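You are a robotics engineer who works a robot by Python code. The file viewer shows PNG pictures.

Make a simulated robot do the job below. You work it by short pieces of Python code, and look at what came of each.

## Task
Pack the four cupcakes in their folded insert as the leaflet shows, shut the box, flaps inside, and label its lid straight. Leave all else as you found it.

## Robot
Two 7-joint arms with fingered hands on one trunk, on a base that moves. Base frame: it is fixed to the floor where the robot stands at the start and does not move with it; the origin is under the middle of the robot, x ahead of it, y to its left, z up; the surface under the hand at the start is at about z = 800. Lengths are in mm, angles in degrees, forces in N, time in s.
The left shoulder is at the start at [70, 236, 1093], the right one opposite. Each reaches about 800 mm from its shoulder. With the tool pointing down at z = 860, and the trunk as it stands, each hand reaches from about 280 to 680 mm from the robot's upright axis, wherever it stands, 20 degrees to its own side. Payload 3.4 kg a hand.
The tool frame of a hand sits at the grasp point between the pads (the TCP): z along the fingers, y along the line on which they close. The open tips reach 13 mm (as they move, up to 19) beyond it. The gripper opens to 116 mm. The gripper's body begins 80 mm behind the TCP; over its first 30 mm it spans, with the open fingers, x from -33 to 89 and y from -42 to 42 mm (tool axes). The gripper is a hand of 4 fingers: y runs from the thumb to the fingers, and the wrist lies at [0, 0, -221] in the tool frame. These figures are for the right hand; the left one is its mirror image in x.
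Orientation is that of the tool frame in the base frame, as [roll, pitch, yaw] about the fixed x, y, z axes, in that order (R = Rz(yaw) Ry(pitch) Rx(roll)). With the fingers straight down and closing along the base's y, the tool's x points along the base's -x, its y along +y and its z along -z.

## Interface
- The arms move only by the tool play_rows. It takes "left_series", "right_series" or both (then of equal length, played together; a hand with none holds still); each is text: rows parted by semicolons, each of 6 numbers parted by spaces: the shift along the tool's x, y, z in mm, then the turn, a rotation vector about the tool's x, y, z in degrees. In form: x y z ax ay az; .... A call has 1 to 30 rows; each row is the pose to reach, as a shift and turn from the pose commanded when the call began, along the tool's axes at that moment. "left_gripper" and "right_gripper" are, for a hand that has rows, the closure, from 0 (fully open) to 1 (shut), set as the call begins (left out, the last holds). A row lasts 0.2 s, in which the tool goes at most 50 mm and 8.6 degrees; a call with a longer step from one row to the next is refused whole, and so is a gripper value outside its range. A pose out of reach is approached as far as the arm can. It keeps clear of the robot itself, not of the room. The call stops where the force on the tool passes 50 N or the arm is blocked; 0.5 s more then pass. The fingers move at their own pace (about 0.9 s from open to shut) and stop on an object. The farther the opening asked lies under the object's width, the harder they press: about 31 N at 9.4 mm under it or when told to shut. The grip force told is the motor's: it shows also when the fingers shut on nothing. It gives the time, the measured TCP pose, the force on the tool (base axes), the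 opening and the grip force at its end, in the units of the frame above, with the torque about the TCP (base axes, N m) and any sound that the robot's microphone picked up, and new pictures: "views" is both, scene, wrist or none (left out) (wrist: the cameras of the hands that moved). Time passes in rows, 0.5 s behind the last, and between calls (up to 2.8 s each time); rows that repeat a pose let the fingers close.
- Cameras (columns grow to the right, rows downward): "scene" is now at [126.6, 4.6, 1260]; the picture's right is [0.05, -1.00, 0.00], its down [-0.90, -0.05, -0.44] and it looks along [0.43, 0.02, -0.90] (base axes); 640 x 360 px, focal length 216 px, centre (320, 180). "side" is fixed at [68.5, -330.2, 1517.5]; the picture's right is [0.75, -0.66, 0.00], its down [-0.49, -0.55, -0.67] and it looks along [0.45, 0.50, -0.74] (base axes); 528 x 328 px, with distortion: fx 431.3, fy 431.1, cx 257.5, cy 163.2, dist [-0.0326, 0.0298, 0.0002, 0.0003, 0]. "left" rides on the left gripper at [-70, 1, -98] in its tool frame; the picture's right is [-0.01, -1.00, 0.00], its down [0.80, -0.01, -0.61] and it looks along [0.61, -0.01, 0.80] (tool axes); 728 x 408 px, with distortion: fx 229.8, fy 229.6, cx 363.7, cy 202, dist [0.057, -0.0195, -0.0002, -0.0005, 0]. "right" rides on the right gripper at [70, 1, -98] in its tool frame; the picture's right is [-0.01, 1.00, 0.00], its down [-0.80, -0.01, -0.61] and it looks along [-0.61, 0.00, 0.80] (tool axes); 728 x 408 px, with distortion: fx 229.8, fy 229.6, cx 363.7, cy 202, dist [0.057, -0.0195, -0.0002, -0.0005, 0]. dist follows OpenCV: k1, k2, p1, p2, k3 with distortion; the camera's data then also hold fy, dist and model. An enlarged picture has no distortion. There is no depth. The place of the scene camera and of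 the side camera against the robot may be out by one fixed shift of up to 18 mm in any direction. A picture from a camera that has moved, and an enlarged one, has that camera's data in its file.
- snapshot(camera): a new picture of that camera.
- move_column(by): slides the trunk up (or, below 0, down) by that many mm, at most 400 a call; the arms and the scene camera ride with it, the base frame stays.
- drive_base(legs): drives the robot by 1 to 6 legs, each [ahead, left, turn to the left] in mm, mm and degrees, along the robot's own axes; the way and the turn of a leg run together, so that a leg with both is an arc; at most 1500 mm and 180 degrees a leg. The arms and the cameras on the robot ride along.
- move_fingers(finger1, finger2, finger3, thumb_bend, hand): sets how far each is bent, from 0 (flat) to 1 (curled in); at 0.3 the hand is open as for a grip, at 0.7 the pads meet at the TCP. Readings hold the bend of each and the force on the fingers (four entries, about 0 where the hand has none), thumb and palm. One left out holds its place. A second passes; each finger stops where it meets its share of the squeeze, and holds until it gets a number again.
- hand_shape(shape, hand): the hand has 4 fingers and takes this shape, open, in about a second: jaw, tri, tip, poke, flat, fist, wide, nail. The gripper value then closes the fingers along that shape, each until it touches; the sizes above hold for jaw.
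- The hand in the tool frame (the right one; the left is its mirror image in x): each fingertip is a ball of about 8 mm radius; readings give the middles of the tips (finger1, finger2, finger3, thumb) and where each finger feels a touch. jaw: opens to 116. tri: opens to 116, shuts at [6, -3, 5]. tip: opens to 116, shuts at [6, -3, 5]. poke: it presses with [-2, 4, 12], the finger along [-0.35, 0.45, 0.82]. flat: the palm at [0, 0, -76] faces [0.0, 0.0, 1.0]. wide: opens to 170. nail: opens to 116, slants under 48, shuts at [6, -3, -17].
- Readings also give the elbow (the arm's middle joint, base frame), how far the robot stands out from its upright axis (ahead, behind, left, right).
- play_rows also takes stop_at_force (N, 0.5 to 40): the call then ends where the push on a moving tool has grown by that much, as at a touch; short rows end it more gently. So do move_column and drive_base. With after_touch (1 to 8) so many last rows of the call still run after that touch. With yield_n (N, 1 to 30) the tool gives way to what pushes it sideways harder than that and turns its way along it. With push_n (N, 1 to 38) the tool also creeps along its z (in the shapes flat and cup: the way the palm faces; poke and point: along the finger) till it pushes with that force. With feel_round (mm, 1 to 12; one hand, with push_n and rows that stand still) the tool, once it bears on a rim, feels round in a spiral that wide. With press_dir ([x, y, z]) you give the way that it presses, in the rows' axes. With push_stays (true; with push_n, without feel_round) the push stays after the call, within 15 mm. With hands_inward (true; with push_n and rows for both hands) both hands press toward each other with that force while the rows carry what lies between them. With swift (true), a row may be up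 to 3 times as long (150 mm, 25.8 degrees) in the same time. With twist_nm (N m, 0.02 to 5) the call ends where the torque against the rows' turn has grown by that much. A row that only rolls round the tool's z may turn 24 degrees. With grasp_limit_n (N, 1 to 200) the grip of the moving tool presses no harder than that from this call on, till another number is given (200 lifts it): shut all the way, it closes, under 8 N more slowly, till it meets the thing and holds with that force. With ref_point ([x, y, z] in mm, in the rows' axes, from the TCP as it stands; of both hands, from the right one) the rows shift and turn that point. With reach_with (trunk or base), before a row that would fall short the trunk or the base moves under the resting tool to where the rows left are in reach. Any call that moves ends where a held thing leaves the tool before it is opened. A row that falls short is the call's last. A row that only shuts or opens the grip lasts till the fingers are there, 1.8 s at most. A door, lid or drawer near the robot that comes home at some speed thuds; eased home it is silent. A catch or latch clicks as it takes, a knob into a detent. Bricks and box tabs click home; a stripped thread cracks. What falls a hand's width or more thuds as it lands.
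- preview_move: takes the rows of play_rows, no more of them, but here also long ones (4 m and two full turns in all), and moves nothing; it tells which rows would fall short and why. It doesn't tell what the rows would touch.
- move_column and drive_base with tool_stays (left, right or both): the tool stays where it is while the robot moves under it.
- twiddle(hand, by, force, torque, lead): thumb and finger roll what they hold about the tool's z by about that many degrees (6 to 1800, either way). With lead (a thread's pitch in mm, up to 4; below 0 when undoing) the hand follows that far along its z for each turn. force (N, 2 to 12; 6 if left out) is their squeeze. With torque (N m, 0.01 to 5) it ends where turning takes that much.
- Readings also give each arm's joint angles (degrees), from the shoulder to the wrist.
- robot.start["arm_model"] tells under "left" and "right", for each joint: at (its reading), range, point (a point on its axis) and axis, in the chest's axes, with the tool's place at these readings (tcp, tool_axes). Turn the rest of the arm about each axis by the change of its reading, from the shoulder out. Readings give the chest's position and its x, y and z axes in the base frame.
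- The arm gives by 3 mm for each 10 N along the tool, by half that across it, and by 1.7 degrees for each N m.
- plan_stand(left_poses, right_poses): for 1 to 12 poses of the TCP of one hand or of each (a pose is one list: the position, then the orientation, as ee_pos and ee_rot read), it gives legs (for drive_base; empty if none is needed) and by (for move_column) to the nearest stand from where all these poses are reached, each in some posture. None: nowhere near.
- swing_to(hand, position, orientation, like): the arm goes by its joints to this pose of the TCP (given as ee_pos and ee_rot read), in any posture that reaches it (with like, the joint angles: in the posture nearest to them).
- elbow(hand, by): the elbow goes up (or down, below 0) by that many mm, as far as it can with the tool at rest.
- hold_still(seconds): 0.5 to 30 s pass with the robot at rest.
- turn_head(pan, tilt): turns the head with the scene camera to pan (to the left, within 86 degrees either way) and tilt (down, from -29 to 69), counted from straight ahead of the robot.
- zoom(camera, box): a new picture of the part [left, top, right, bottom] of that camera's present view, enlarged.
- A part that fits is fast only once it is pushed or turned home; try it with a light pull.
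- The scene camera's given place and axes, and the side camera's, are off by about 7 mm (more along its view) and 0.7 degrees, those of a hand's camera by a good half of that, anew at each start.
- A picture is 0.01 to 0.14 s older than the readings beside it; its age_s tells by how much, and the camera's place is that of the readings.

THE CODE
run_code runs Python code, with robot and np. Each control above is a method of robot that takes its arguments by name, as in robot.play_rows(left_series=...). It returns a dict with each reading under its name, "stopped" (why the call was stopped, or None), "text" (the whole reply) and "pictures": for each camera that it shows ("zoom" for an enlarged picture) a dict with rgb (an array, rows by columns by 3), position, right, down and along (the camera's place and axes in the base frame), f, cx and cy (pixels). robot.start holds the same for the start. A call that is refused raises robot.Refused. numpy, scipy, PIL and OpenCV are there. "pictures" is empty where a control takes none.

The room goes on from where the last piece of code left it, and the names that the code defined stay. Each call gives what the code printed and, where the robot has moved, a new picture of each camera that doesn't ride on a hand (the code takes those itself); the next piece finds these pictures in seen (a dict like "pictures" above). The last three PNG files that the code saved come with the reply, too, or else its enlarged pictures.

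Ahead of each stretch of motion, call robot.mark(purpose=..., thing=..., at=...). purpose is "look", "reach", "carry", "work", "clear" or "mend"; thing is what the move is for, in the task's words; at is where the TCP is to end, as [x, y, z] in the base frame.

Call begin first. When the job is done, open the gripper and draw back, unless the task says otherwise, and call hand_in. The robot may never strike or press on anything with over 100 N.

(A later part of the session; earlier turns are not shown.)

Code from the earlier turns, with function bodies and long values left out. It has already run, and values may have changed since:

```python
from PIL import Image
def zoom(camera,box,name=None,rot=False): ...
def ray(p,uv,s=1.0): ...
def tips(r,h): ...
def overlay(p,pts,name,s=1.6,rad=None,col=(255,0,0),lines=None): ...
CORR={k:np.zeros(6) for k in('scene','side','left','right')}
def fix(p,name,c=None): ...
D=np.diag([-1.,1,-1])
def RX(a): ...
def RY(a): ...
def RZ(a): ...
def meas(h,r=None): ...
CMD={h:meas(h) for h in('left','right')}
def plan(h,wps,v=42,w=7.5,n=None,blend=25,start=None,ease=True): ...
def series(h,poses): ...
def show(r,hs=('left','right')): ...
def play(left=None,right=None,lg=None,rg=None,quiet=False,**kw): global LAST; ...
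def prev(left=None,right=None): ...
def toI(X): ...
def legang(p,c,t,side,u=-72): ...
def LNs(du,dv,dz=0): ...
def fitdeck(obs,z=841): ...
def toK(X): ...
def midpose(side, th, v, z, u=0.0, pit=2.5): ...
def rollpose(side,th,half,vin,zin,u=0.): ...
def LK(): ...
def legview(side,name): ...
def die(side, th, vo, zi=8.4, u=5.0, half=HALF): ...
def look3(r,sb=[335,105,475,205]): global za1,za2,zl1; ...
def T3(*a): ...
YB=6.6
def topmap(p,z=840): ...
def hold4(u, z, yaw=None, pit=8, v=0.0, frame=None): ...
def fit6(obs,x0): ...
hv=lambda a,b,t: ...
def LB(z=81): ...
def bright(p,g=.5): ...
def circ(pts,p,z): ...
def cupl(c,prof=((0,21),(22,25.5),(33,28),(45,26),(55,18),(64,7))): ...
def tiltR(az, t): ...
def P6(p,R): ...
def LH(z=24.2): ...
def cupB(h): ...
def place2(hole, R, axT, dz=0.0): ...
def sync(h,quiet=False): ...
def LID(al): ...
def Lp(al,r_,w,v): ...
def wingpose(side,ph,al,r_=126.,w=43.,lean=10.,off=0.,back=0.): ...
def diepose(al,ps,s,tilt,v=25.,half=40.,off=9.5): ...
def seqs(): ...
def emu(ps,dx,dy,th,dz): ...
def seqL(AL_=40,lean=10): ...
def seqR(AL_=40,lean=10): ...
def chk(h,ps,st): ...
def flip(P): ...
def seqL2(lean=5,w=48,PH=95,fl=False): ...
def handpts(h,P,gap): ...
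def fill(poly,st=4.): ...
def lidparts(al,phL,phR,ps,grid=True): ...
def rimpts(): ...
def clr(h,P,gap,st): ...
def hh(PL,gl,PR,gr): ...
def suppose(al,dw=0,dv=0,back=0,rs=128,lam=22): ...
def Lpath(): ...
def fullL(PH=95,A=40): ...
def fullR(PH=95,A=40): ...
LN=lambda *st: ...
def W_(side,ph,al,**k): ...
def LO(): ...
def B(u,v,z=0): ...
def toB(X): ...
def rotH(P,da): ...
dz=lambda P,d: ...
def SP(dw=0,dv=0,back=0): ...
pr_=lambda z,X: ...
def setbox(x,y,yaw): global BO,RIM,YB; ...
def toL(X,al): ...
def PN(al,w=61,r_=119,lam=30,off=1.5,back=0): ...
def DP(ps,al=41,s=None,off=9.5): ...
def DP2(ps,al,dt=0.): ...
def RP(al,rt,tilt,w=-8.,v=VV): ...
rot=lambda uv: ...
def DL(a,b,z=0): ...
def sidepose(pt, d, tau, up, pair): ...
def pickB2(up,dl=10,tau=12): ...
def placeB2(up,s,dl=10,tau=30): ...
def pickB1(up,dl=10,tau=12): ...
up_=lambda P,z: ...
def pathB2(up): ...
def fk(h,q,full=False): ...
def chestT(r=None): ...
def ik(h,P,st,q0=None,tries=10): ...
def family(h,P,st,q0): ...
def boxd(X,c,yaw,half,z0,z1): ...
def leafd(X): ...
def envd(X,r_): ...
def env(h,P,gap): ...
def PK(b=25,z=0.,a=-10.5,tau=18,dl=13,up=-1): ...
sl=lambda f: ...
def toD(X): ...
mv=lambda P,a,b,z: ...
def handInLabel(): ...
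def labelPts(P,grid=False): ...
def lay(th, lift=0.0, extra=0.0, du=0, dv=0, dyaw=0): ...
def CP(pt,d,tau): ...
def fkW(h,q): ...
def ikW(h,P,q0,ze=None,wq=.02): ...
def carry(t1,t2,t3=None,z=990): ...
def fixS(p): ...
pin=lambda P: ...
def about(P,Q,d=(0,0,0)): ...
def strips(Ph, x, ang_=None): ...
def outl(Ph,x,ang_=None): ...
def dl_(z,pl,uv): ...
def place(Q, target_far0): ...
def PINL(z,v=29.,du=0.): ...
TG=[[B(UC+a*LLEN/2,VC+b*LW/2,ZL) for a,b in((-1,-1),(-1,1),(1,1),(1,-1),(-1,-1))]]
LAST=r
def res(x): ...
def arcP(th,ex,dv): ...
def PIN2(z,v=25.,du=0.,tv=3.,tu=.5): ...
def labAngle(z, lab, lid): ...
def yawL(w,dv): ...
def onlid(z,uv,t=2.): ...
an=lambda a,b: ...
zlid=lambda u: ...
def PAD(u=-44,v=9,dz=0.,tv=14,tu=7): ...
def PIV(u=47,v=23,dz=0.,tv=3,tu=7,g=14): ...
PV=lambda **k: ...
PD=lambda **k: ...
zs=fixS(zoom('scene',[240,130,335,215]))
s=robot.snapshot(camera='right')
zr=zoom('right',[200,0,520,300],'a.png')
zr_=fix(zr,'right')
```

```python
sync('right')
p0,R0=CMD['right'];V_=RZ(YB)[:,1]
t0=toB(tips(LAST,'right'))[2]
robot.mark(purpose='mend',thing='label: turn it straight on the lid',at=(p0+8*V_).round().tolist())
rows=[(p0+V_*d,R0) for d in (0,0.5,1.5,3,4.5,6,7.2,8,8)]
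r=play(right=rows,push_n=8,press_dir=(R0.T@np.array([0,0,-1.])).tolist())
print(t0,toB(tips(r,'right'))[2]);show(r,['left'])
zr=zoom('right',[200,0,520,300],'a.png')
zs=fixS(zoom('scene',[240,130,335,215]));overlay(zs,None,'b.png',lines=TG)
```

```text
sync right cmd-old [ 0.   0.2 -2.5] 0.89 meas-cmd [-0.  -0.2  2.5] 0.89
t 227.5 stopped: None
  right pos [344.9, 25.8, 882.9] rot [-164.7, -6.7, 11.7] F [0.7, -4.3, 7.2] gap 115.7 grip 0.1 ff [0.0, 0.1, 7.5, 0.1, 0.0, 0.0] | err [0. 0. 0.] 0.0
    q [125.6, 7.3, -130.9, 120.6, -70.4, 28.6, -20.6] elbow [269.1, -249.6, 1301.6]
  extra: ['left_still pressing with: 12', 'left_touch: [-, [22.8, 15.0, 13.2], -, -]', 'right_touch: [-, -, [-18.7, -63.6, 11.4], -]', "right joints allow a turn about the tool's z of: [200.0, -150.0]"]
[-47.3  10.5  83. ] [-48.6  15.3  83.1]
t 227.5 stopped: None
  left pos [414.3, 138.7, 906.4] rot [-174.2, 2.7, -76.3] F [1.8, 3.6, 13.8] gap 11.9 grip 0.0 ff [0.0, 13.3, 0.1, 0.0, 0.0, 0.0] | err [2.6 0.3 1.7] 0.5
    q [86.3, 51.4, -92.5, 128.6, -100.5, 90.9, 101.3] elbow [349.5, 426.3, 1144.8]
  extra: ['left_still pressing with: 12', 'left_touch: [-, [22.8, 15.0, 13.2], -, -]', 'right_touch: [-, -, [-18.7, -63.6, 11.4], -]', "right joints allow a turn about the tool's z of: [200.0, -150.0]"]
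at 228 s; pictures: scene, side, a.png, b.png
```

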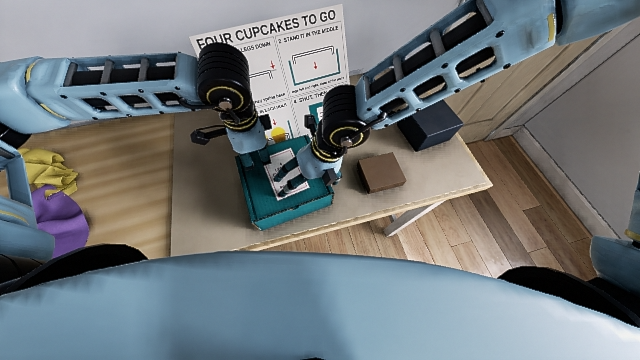

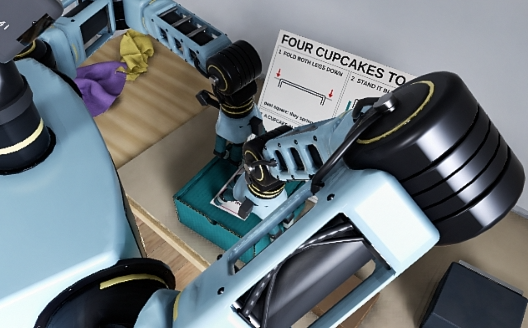

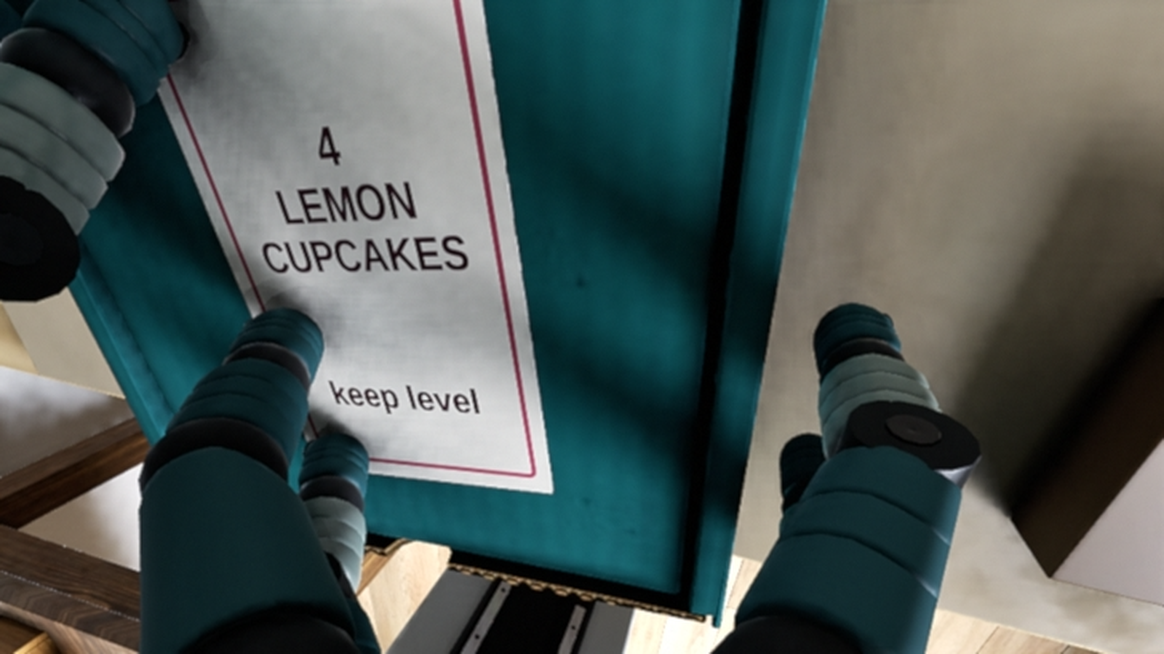

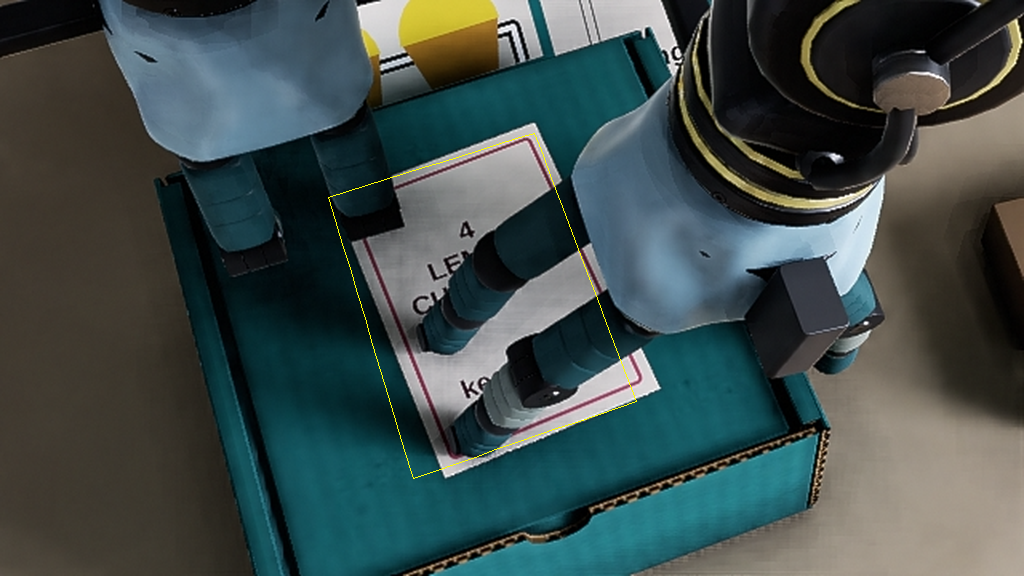

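```python
p,R=meas('right');print(np.round(LAST['right_fingertips'],1))
print('touch',toB(p+R@np.array([-18.7,-63.6,11.4])), 'tips',toB(tips(LAST,'right')))
pl,Rl=meas('left');print('touchL',toB(pl+Rl@np.array([22.8,15,13.2])))
print('zlid',zlid(-48),zlid(-10),zlid(51))
zs=fixS(zoom('scene',[240,130,335,215]))
a=[onlid(zs,x) for x in [(444,477),(353,240)]];b=[onlid(zs,x) for x in [(444,477),(660,389)]];c=[onlid(zs,x) for x in [(396,176),(536,123)]];d=[onlid(zs,x) for x in [(660,389),(536,123)]]
print(np.round(a,1),np.round(b,1),np.round(c,1));print(an(*a),an(*b),an(*c),an(*d))
print(an(*[onlid(zs,x) for x in [(790,426),(626,45)]]),an(*[onlid(zs,x) for x in [(292,575),(183,183)]]))
```

```text
[[ 18.8  65.7   5.4]
 [-19.4  66.    4.9]
 [-19.4 -65.4   4.9]
 [ 18.4 -65.5   4.7]]
touch [[-47.1  15.3  76.5]] tips [[ -10.4 -112.2   52.7]
 [ -48.4 -111.5   48.6]
 [ -48.6   15.3   83.1]
 [ -11.1   14.2   87.7]]
touchL [[50.4 21.9 80.7]]
zlid 77.8206168881058 79.14760612879222 81.27777306778883
[[-55.9  28.6  77.5]
 [ 38.4  34.   80.8]] [[-55.9  28.6  77.5]
 [-51.4 -47.4  77.7]] [[ 58.   13.1  81.5]
 [ 61.8 -40.2  81.7]]
3.2423199715090743 -86.60074729673752 -85.89972628075446 3.671759232355986
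0.5410025079241343 0.6799588237432422
at 228 s; pictures: 715_zoom.png
```

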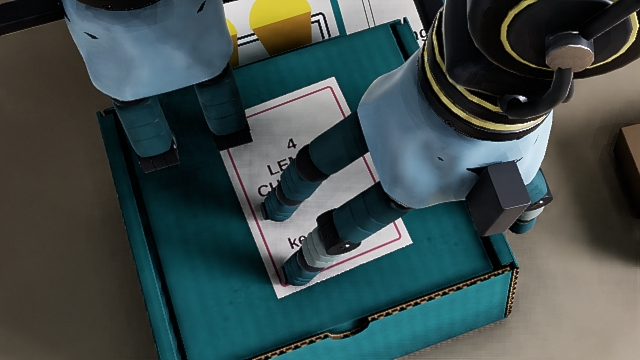

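```python
sync('right')
F3=np.array([-19,-66,5.])
p0,R0=CMD['right'];c0=toB(p0+R0@F3)[0];print('cmd tip',c0)
def WP(u,v,tv=3,tu=2.6,dz=0.):
    R=RZ(YB)@RX(tv)@RY(-tu)@RZ(180)@D
    return (B(u,v,c0[2]+(u-c0[0])*0.043+dz)-R@F3,R)
wp=[WP(-48,12,tv=13,dz=-.5)+(3,),WP(-44.5,-40,tv=4,dz=-1)]
rows=plan('right',wp,v=6.5,w=2.2)
print(len(rows),[hh(CMD['left'],12,q,116) for q in rows[::3]],[round(float(env('right',q,116)),1) for q in rows[::3]])
prev(right=rows)
```

```text
sync right cmd-old [ 0.4  1.2 -2.5] 1.17 meas-cmd [-0.4 -1.2  2.5] 1.17
cmd tip [-47.5  17.2  79.3]
Traceback (most recent call last):
  File "code165", line 9, in <module>
    print(len(rows),[hh(CMD['left'],12,q,116) for q in rows[::3]],[round(float(env('right',q,116)),1) for q in rows[::3]])
                                                                         ~~~~~^^^^^^^^^^^^^^^^^^^^
TypeError: float() argument must be a string or a real number, not 'dict'
at 228 s; pictures: scene, side
```

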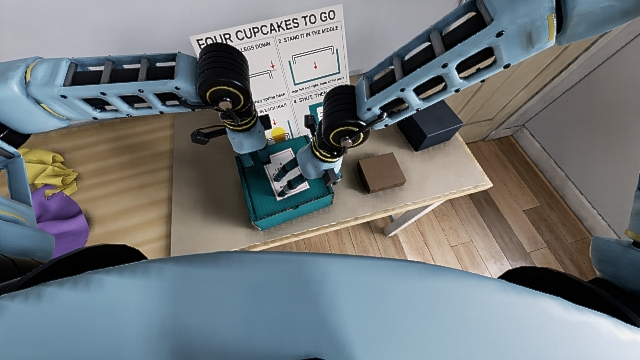

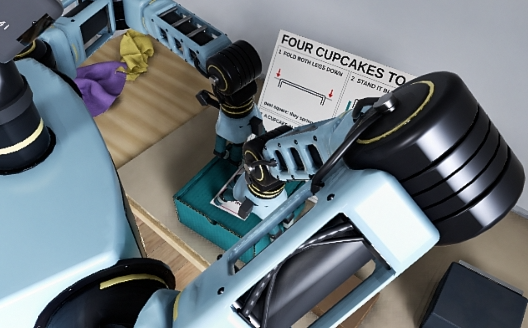

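```python
print(len(rows),[hh(CMD['left'],12,q,116) for q in rows[::3]]);print([env('right',q,116) for q in rows[::4]])
prev(right=rows)
```

```text
12 [14.3, 18.8, 31.2, 45.1]
[{'leaf': 123, 'table': 40, 'box': -12, 'block': 74, 'disp': 245, 'bar': 271}, {'leaf': 124, 'table': 47, 'box': -12, 'block': 57, 'disp': 229, 'bar': 254}, {'leaf': 127, 'table': 56, 'box': -12, 'block': 40, 'disp': 209, 'bar': 235}]
every row is in reach
right fingertips at the last pose, as now bent (base frame): [[396.0, -88.0, 881.0], [359.0, -97.0, 879.0], [329.0, 32.0, 888.0], [365.0, 40.0, 890.0]]
at 228 s; pictures: scene, side
```

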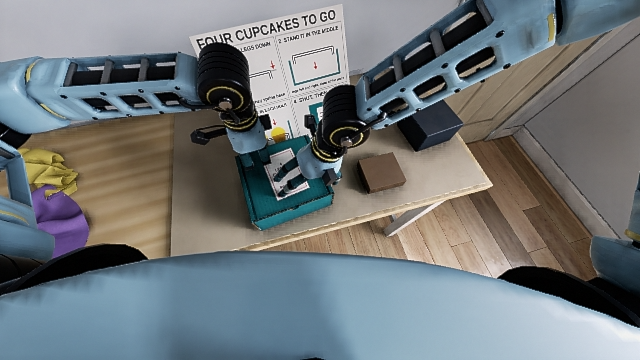

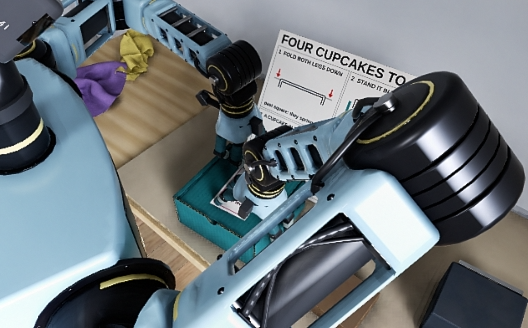

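```python
robot.mark(purpose='work',thing='label: smooth it down on the lid',at=rows[-1][0].round().tolist())
r=play(right=rows,push_n=13,press_dir=(CMD['right'][1].T@np.array([0,0,-1.])).tolist())
print(toB(tips(r,'right')));show(r,['left'])
zr=zoom('right',[100,0,420,300],'a.png')
zs=fixS(zoom('scene',[240,130,335,215]));overlay(zs,None,'b.png',lines=TG)
```

```text
t 230.5 stopped: None
  right pos [360.7, -23.9, 891.0] rot [-173.9, -3.0, 13.3] F [-3.1, 6.5, 17.4] gap 115.7 grip 0.1 ff [0.1, 0.0, 8.7, 0.0, 7.9, 0.0] | err [0. 0. 0.] 0.0
    q [126.1, 11.3, -131.0, 117.8, -65.4, 41.7, -30.2] elbow [263.3, -271.7, 1302.4]
  extra: ['left_still pressing with: 12', 'left_touch: [-, [23.1, 15.6, 13.9], -, -]', 'right_touch: [-, -, [-19.0, -66.2, 10.0], [19.5, -65.1, 11.1]]', "right joints allow a turn about the tool's z of: [240.0, -150.0]"]
[[  -6.8 -166.5   69.6]
 [ -44.9 -166.7   68.1]
 [ -45.1  -34.    83.7]
 [  -6.7  -37.3   84.1]]
t 230.5 stopped: None
  left pos [414.1, 138.5, 905.8] rot [-174.0, 2.3, -76.2] F [2.8, -0.5, 12.8] gap 12.2 grip 0.0 ff [0.0, 12.2, 0.0, 0.0, 0.0, 0.0] | err [2.4 0.1 1.1] 0.6
    q [86.3, 51.3, -92.5, 128.4, -100.6, 90.8, 101.4] elbow [350.1, 423.5, 1143.0]
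  extra: ['left_still pressing with: 12', 'left_touch: [-, [23.1, 15.6, 13.9], -, -]', 'right_touch: [-, -, [-19.0, -66.2, 10.0], [19.5, -65.1, 11.1]]', "right joints allow a turn about the tool's z of: [240.0, -150.0]"]
at 231 s; pictures: scene, side, a.png, b.png
```

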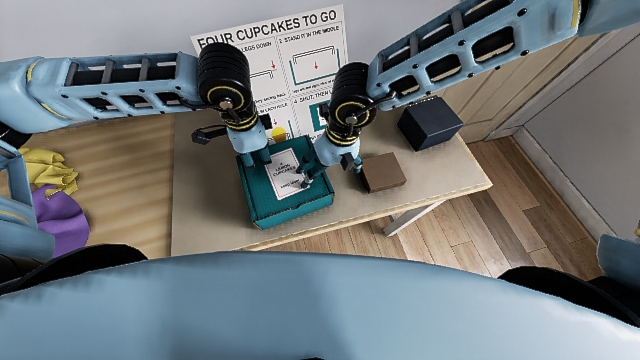

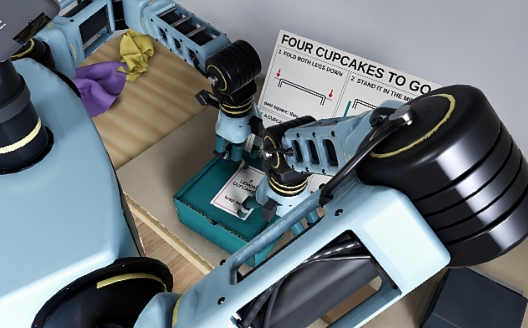

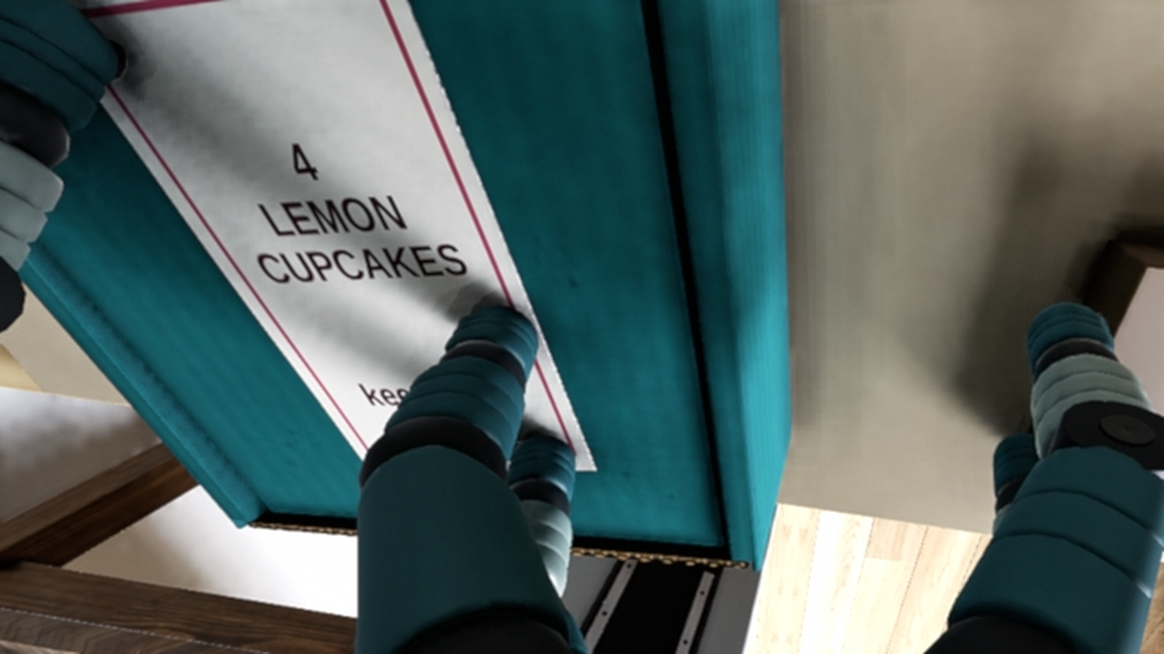

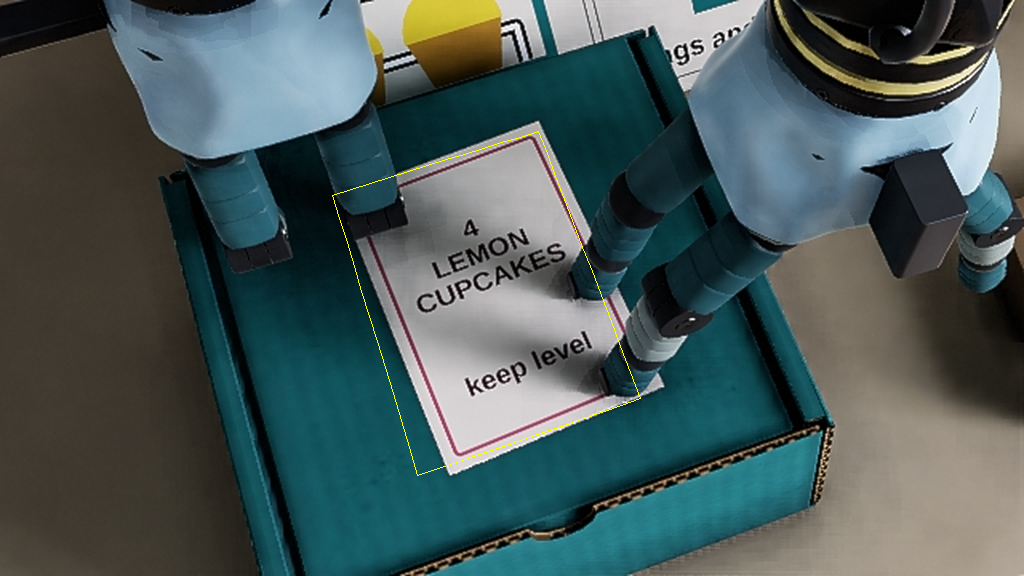

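```python
sync('left')
pl,Rl=CMD['left']
Rend=RZ(-15)@Rl
wp=[(pl+[-2,3,45],Rl,25),(np.array([405,290,1000.]),Rend)]
rowsL=plan('left',wp,v=36,w=5)
print(len(rowsL),[hh(q,116,CMD['right'],116) for q in rowsL[::2]]);print([env('left',q,116) for q in rowsL[::2]])
prev(left=rowsL)
```

```text
sync left cmd-old [ 1.2  0.9 -3. ] 0.62 meas-cmd [ 1.2 -0.8  4.1] 0.8
8 [44.2, 82.8, 151.2, 210.0]
[{'leaf': 26, 'table': 84, 'box': 1, 'block': 225, 'disp': 391, 'bar': 400}, {'leaf': 42, 'table': 126, 'box': 43, 'block': 270, 'disp': 433, 'bar': 440}, {'leaf': 48, 'table': 148, 'box': 72, 'block': 340, 'disp': 489, 'bar': 495}, {'leaf': 76, 'table': 166, 'box': 119, 'block': 400, 'disp': 536, 'bar': 543}]
every row is in reach
left fingertips at the last pose, as now bent (base frame): [[392.0, 309.0, 995.0], [391.0, 271.0, 993.0], [418.0, 270.0, 996.0], [420.0, 308.0, 999.0]]
at 231 s; pictures: scene, side
```

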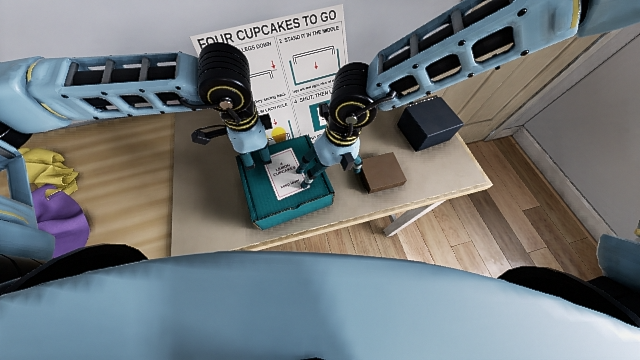

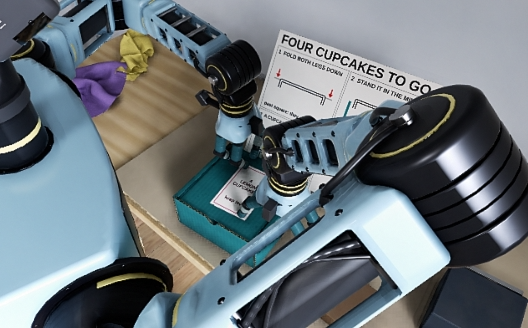

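```python
robot.mark(purpose='clear',thing='box lid',at=rowsL[-1][0].round().tolist())
r=play(left=rowsL,lg=0.0);show(r,['right'])
sync('right')
p0,R0=CMD['right'];c0=toB(p0+R0@F3)[0];print('cmd tip',c0,toB(tips(r,'right')))
wp=[WP(-17,-38,tv=4)+(8,),WP(-20,27,tv=0)+(6,),WP(13,29,tv=0)+(6,),WP(16.5,-35,tv=2)]
rows=plan('right',wp,v=7.2,w=2.2)
print(len(rows),[hh(CMD['left'],116,q,116) for q in rows[::4]]);print([env('right',q,116) for q in rows[::5]])
print(np.round([toB(q[0]+q[1]@np.array([-19,66,5.]))[0] for q in rows[8:20]],1))
prev(right=rows[:30])
zs=fixS(zoom('scene',[240,130,335,215]));overlay(zs,None,'b.png',lines=TG)
```

```text
t 233.6 stopped: None
  left pos [404.8, 287.7, 1000.6] rot [-173.8, 3.0, -91.5] F [-0.4, -0.3, 0.7] gap 115.0 grip 0.1 ff [0.1, 0.1, 0.1, 0.0, 0.0, 0.1] | err [-0.2 -2.3  0.6] 0.2
    q [94.0, 86.9, -79.4, 138.2, -86.0, 99.1, 59.9] elbow [217.5, 527.9, 1165.5]
  extra: ['right_touch: [-, -, [-19.9, -64.3, 10.2], [18.1, -65.7, 11.6]]', "left joints allow a turn about the tool's z of: [230.0, -110.0]"]
t 233.6 stopped: None
  right pos [362.3, -26.3, 892.0] rot [-174.0, -2.9, 13.1] F [-2.6, 4.5, 17.0] gap 115.6 grip 0.1 ff [0.0, 0.1, 9.8, 0.0, 7.3, 0.0] | err [ 1.6 -2.4  1. ] 0.2
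    q [126.1, 11.5, -131.0, 117.8, -65.3, 41.8, -30.3] elbow [265.5, -272.3, 1302.9]
  extra: ['right_touch: [-, -, [-19.9, -64.3, 10.2], [18.1, -65.7, 11.6]]', "left joints allow a turn about the tool's z of: [230.0, -110.0]"]
sync right cmd-old [ 1.2 -4.5 -6.3] 2.15 meas-cmd [0.4 2.1 7.3] 2.03
cmd tip [-44.6 -40.1  73.5] [[  -6.  -169.2   70.7]
 [ -44.2 -169.4   69.3]
 [ -43.3  -38.8   82.8]
 [  -7.   -38.5   85.4]]
28 [224.3, 215.9, 187.4, 158.7, 144.7, 165.8, 195.5]
[{'leaf': 124, 'table': 56, 'box': -17, 'block': 33, 'disp': 198, 'bar': 223}, {'leaf': 104, 'table': 59, 'box': -16, 'block': 45, 'disp': 211, 'bar': 228}, {'leaf': 107, 'table': 64, 'box': -16, 'block': 76, 'disp': 247, 'bar': 263}, {'leaf': 94, 'table': 67, 'box': -16, 'block': 97, 'disp': 267, 'bar': 279}, {'leaf': 79, 'table': 66, 'box': -15, 'block': 80, 'disp': 245, 'bar': 255}, {'leaf': 76, 'table': 64, 'box': -15, 'block': 51, 'disp': 210, 'bar': 220}]
[[ -18.5 -137.6   69.9]
 [ -18.8 -130.7   70.9]
 [ -19.1 -123.8   71.9]
 [ -19.5 -116.9   72.8]
 [ -19.7 -110.    73.8]
 [ -15.8 -104.9   74.7]
 [  -8.8 -104.3   75. ]
 [  -1.9 -103.9   75.3]
 [   5.1 -103.5   75.6]
 [  11.7 -104.7   75.8]
 [  13.5 -111.3   75.4]
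 [  13.8 -118.3   74.9]]
every row is in reach
right fingertips at the last pose, as now bent (base frame): [[454.0, -69.0, 883.0], [417.0, -78.0, 882.0], [387.0, 51.0, 886.0], [423.0, 59.0, 888.0]]
at 234 s; pictures: scene, side, b.png
```

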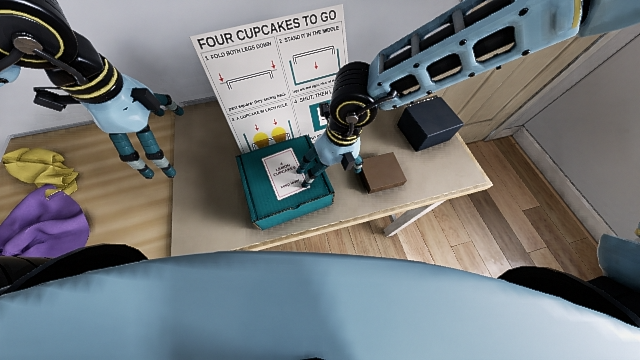

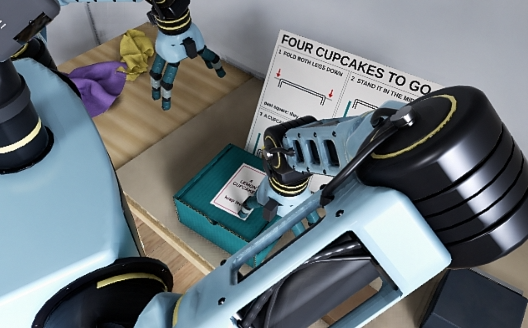

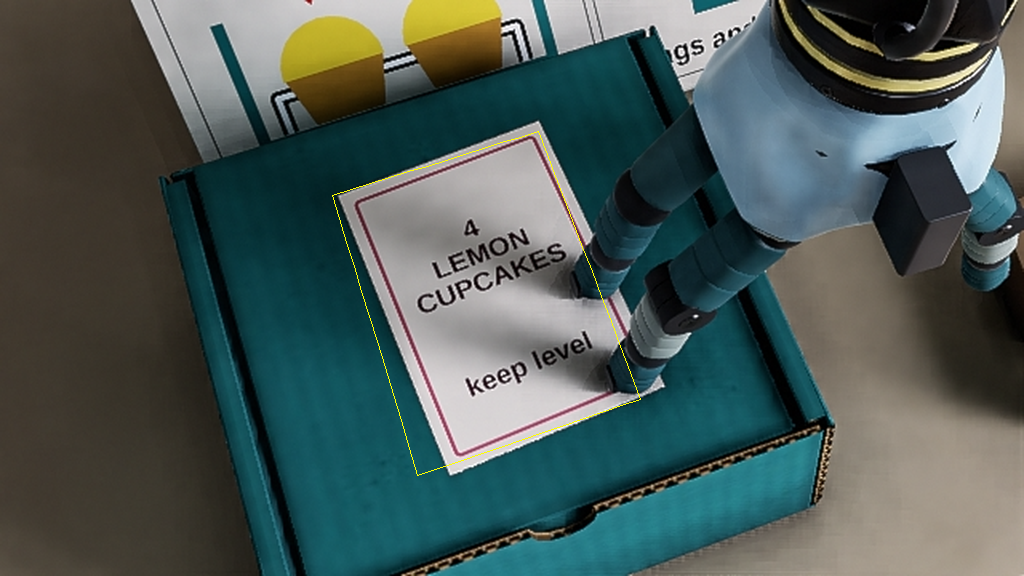

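```python
wp=[WP(-17,-37,tv=3,dz=1)+(8,),WP(-20,26,tv=-5,dz=1.5)+(6,),WP(13,28,tv=-5,dz=1.5)+(6,),WP(16.5,-35,tv=0,dz=1.5)]
rows=plan('right',wp,v=7.2,w=2.2);print(len(rows))
t=robot.preview_move(right_series=series('right',rows))['text'];print(t)
assert 'every row is in reach' in t
robot.mark(purpose='work',thing='label: smooth it down on the lid',at=rows[-1][0].round().tolist())
r=play(right=rows,push_n=13,press_dir=(CMD['right'][1].T@np.array([0,0,-1.])).tolist())
print(toB(tips(r,'right')))
zr=zoom('right',[100,0,420,300],'a.png')
zs=fixS(zoom('scene',[240,130,335,215]));overlay(zs,None,'b.png',lines=TG)
```

```text
28
every row is in reach
right fingertips at the last pose, as now bent (base frame): [[454.0, -69.0, 889.0], [417.0, -78.0, 888.0], [387.0, 51.0, 888.0], [423.0, 59.0, 889.0]]
t 239.7 stopped: None
  right pos [420.5, -6.5, 897.5] rot [-178.9, -2.5, 13.4] F [-1.3, 5.3, 9.3] gap 115.7 grip 0.0 ff [0.0, 0.1, 5.6, 0.0, 3.5, 0.0] | err [0. 0. 0.] 0.0
    q [120.5, 4.5, -127.0, 100.9, -62.1, 52.5, -36.3] elbow [284.2, -240.0, 1282.9]
  extra: ['right_touch: [-, -, [-18.0, -67.1, 9.9], [18.0, -67.3, 10.7]]', "right joints allow a turn about the tool's z of: [150.0, -140.0]"]
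[[  55.2 -164.2   81.7]
 [  17.  -164.5   80.5]
 [  16.8  -31.7   83.5]
 [  55.   -32.    84.6]]
at 240 s; pictures: scene, side, a.png, b.png
```

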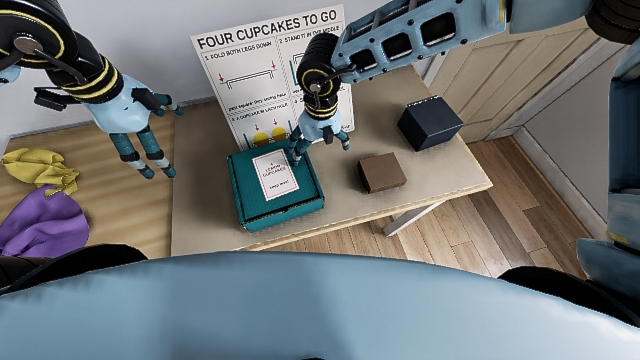

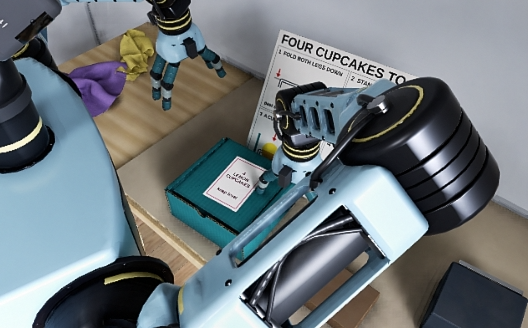

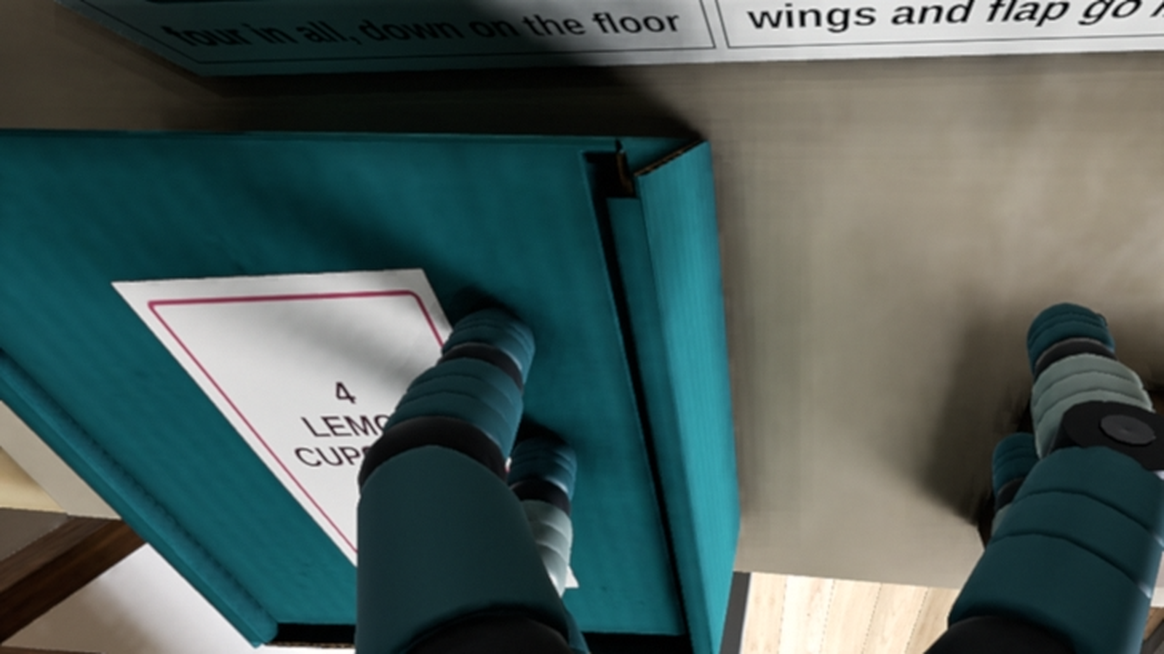

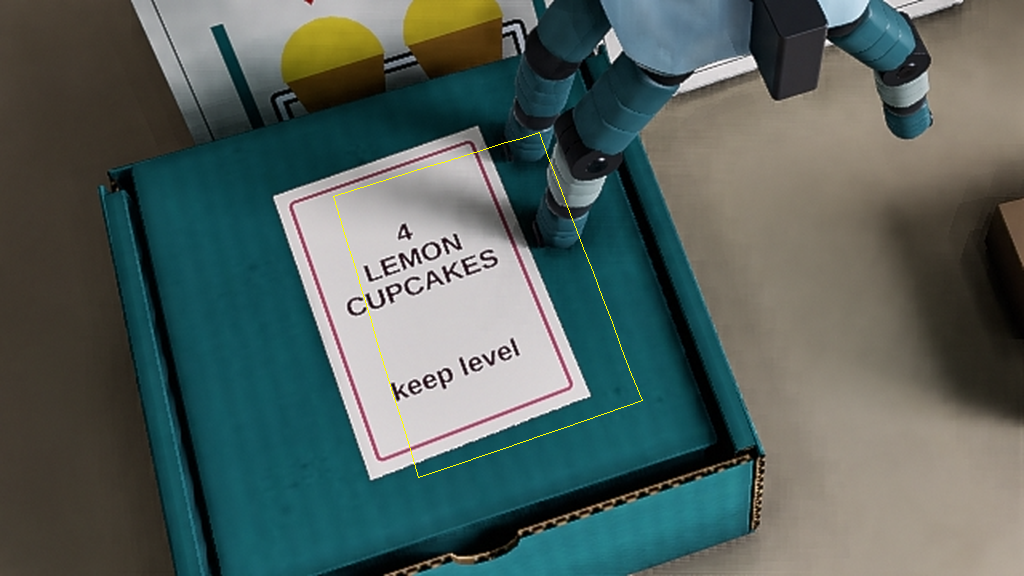

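```python
p,R=meas('right')
print(toB(p+R@np.array([-18,-67.1,9.9])),toB(p+R@np.array([18,-67.3,10.7])))
zd=zoom('side',[160,130,305,250],'a.png')
zs2=fixS(zoom('scene',[215,135,335,240],'b.png'))
s=robot.snapshot(camera='left');Image.fromarray(s['pictures']['left']['rgb']).resize((1456,816)).save('c.png')
```

```text
[[ 18.6 -31.3  78.1]] [[ 54.6 -31.2  78.9]]
at 240 s; pictures: a.png, b.png, c.png
```

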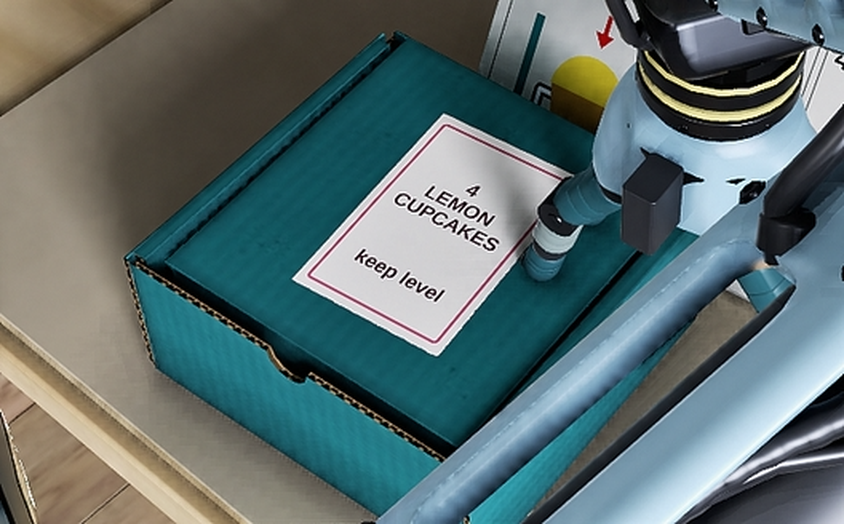

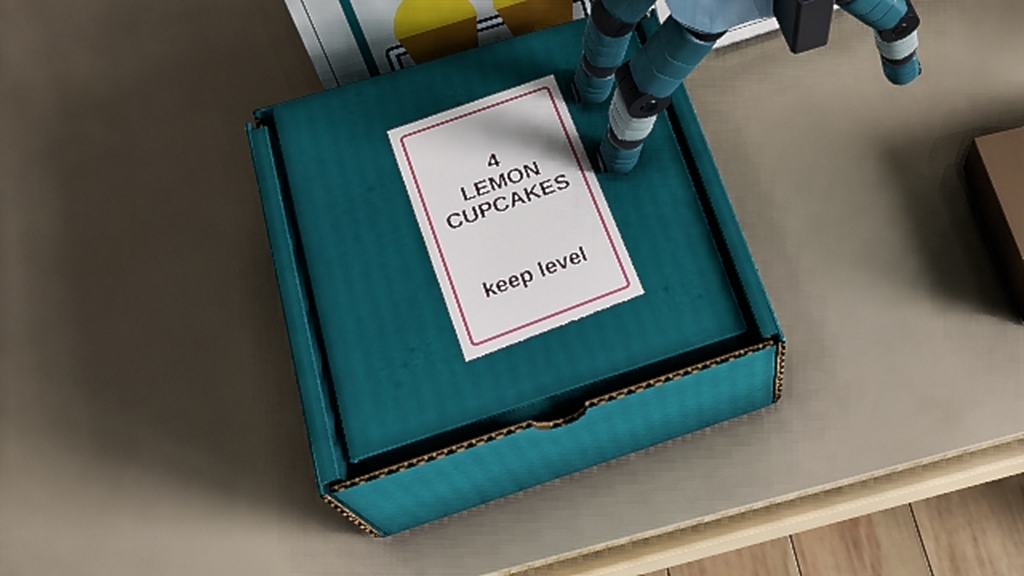

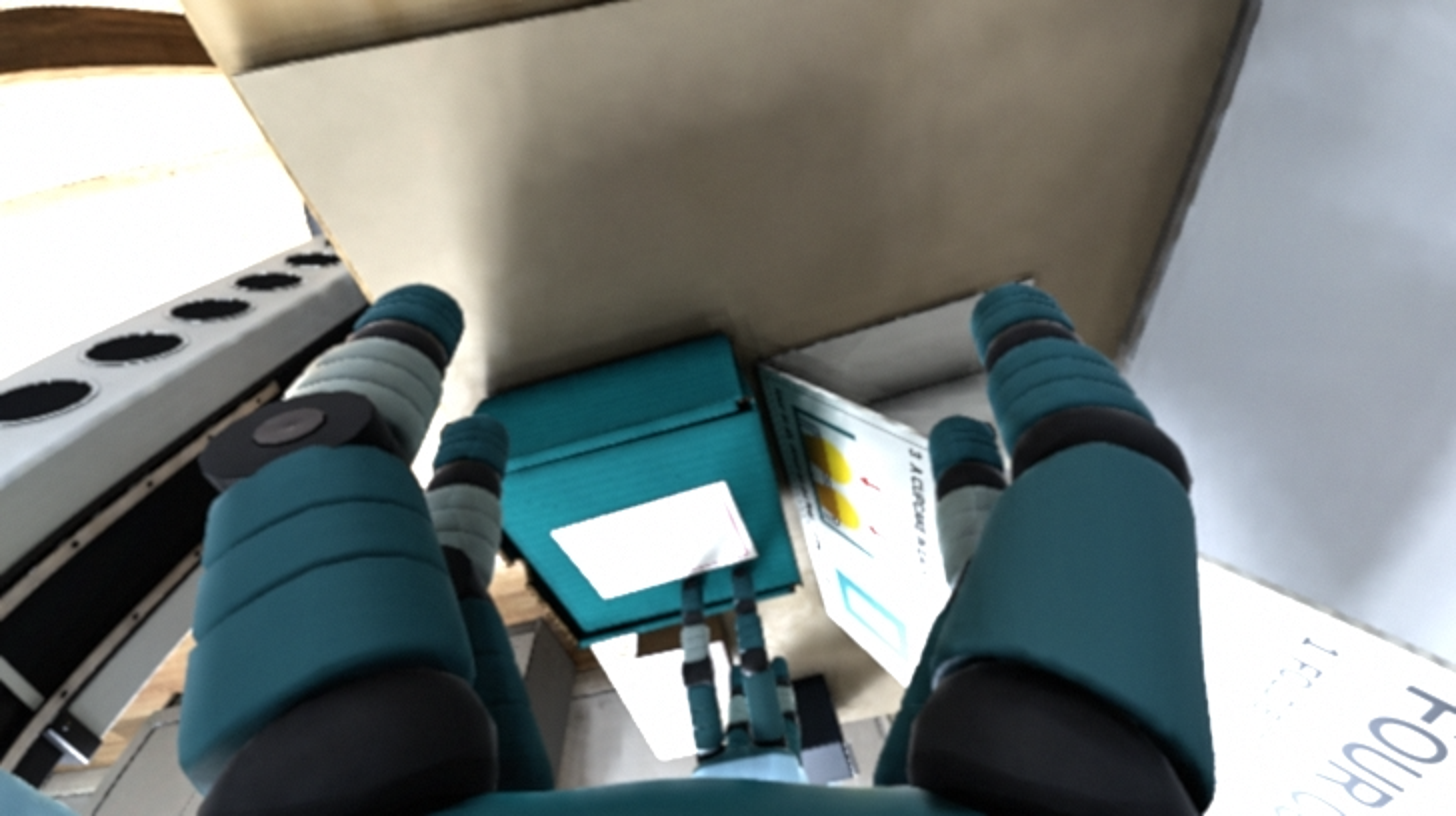

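```python
def hz(z,uv,h): 
    c,d=ray(z,uv,1.6);return toB(c+d*((810+h-c[2])/d[2]))[0]
W={'FL':(322,497),'FR':(785,341),'RL':(247,125)}
for k,x in W.items(): print(k,hz(zs2,x,82))
Ld={'FL':(349,462),'FR':(746,332),'RL':(272,107)}
for k,x in Ld.items(): print('lid',k,onlid(zs2,x))
Lb={'FL':(466,361),'FR':(643,293),'RR':(553,74),'RL':(387,131)}
Q={k:onlid(zs2,x) for k,x in Lb.items()};print(Q)
print(an(Q['FL'],Q['RL']),an(Q['FR'],Q['RR']),an(Q['FL'],Q['FR']),an(Q['RL'],Q['RR']))
print('walls',an(hz(zs2,W['FL'],82),hz(zs2,W['RL'],82)),an(hz(zs2,W['FL'],82),hz(zs2,W['FR'],82)))
print('lid',an(onlid(zs2,Ld['FL']),onlid(zs2,Ld['RL'])),an(onlid(zs2,Ld['FL']),onlid(zs2,Ld['FR'])))
```

```text
FL [-83.8 117.   82. ]
FR [-86.9 -69.1  82. ]
RL [ 89.8 114.   82. ]
lid FL [-72.2 105.8  77. ]
lid FR [-75.8 -56.5  76.8]
lid RL [ 94.6 101.9  82.8]
{'FL': array([-48.2,  53. ,  77.8]), 'FR': array([-45.1, -22.7,  77.9]), 'RR': array([ 68.5, -18.4,  81.9]), 'RL': array([65.5, 57.6, 81.8])}
2.358835780933403 2.1678588733457955 -87.6371487896242 -87.7589023142824
walls -1.0041628995586804 -90.94763414727858
lid -1.3413725839369348 -91.28611222333706
at 240 s; pictures: none, as the robot has not moved
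```

```python
sync('right')
def WQ(u,v,dz=0.,tv=-1,tu=2.2):
    R=RZ(YB-1)@RX(tv)@RY(-tu)@RZ(180)@D
    return (B(u,v,83.6+(u-17)*0.038+dz)-R@F3,R)
wp=[WQ(16,-29,dz=11)+(8,),WQ(-6,42,dz=11)+(8,),WQ(-8,44,dz=3.5)]
rows=plan('right',wp,v=22,w=3);print(len(rows))
t=robot.preview_move(right_series=series('right',rows))['text'];print(t)
assert 'every row is in reach' in t
print(np.round([toB(q[0]+q[1]@F3)[0] for q in rows],1))
robot.mark(purpose='reach',thing="label's left edge, to press it down",at=rows[-1][0].round().tolist())
r=play(right=rows)
print(toB(tips(r,'right')))
zs2=fixS(zoom('scene',[215,135,335,240],'b.png'))
zr=zoom('right',[200,0,520,300],'a.png')
```

```text
sync right cmd-old [-0.5 -2.6 -3.1] 1.09 meas-cmd [0.5 2.6 3.1] 1.09
6
every row is in reach
right fingertips at the last pose, as now bent (base frame): [[410.0, 1.0, 900.0], [373.0, -7.0, 898.0], [344.0, 123.0, 897.0], [381.0, 131.0, 897.0]]
[[ 16.1 -31.5  88. ]
 [ 11.8 -15.6  94.4]
 [  6.1   3.   94.2]
 [  0.3  21.5  94. ]
 [ -5.5  40.   93. ]
 [ -8.   44.   86.1]]
t 241.3 stopped: None
  right pos [377.1, 59.6, 902.0] rot [179.0, -2.2, 12.6] F [0.0, -0.1, 0.2] gap 115.6 grip 0.2 ff [0.1, 0.0, 0.2, 0.0, 0.2, 0.0] | err [ 0.2 -2.1 -1. ] 0.1
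    q [122.6, -7.1, -121.5, 100.3, -60.6, 54.2, -23.8] elbow [284.8, -179.8, 1291.7]
  extra: ["right joints allow a turn about the tool's z of: [80.0, -150.0]"]
[[ 27.3 -90.3  88.5]
 [-10.9 -90.   87.5]
 [ -8.4  41.8  85.1]
 [ 29.5  41.7  86.6]]
at 241 s; pictures: scene, side, b.png, a.png
```

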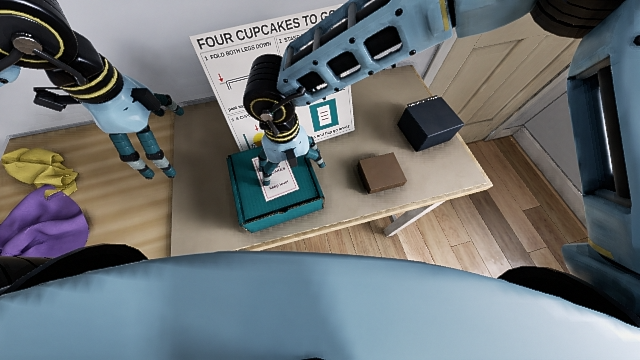

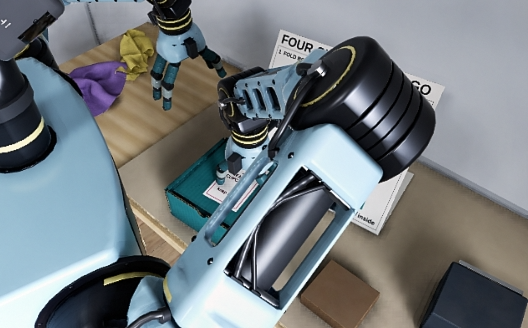

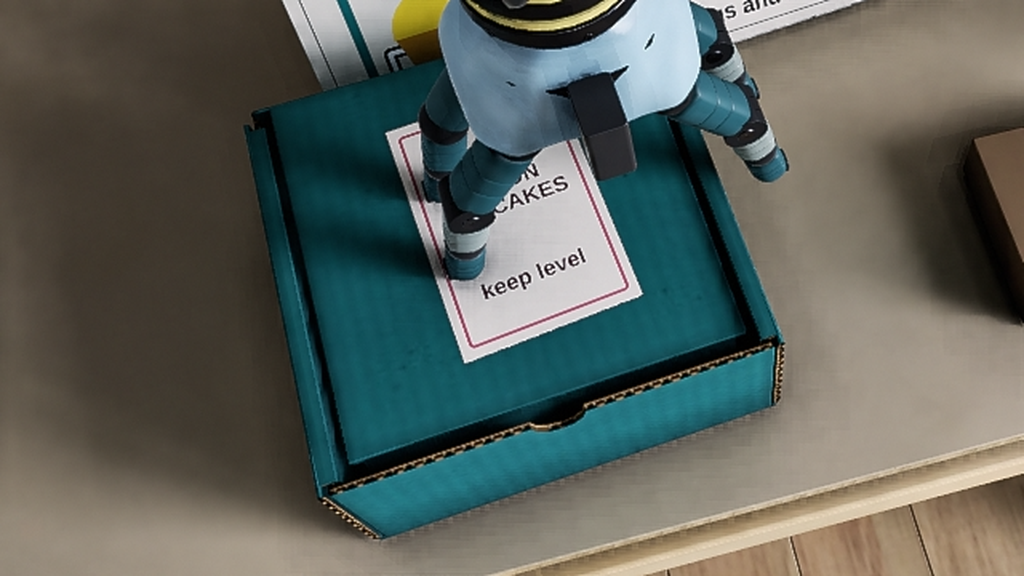

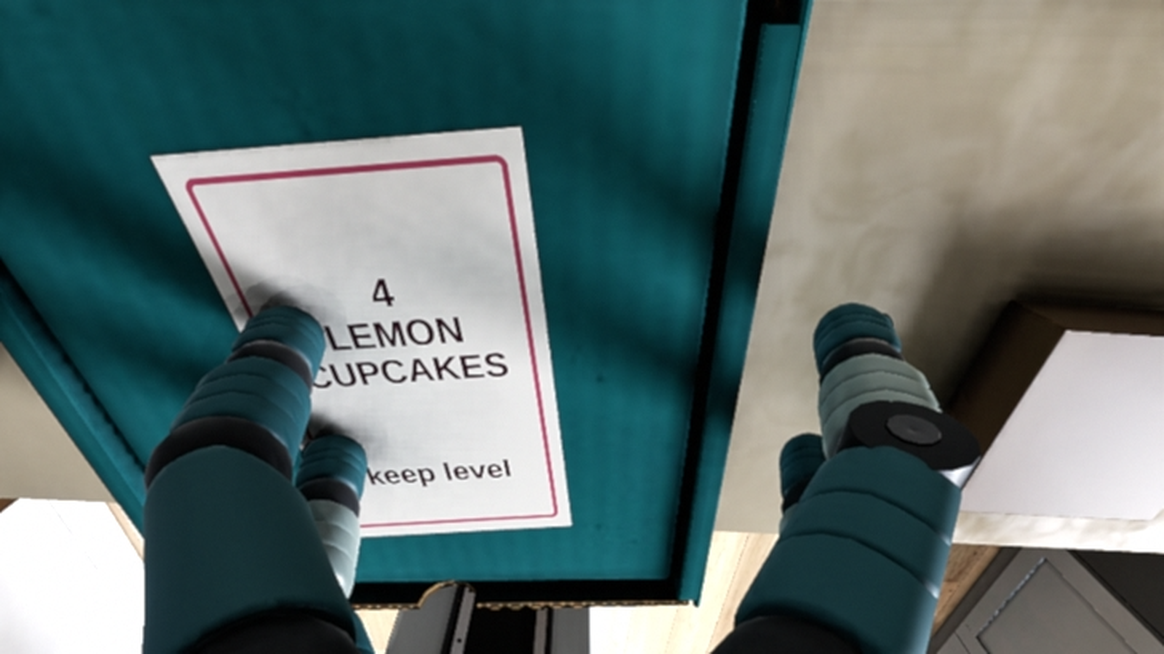

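```python
rows=[WQ(-8,44,dz=z) for z in (0,-2.5,-4)]+[WQ(-8-d,44-.03*d,dz=-4) for d in (0,2,4.5,7,9,10)]
robot.mark(purpose='work',thing="label's left edge pressed down, lid drawn up to the front wall",at=rows[-1][0].round().tolist())
r=play(right=rows,push_n=12,press_dir=(CMD['right'][1].T@np.array([0,0,-1.])).tolist())
print(toB(tips(r,'right')))
zs2=fixS(zoom('scene',[215,135,335,240],'b.png'))
zr=zoom('right',[200,0,520,300],'a.png')
```

```text
t 243.4 stopped: None
  right pos [369.3, 59.1, 898.2] rot [-179.6, -2.5, 12.0] F [5.3, -0.1, 10.4] gap 115.7 grip 0.0 ff [0.0, 0.0, 6.0, 0.0, 4.6, 0.0] | err [0. 0. 0.] 0.0
    q [122.7, -6.0, -121.9, 102.8, -61.6, 51.8, -21.9] elbow [285.6, -188.8, 1290.5]
  extra: ['right_touch: [-, -, [-18.8, -67.0, 9.8], [19.3, -67.0, 9.6]]', "right joints allow a turn about the tool's z of: [80.0, -150.0]"]
[[ 19.  -89.   83.2]
 [-19.2 -88.4  82. ]
 [-15.7  44.6  83.6]
 [ 21.8  43.7  85.4]]
at 243 s; pictures: scene, side, b.png, a.png
```

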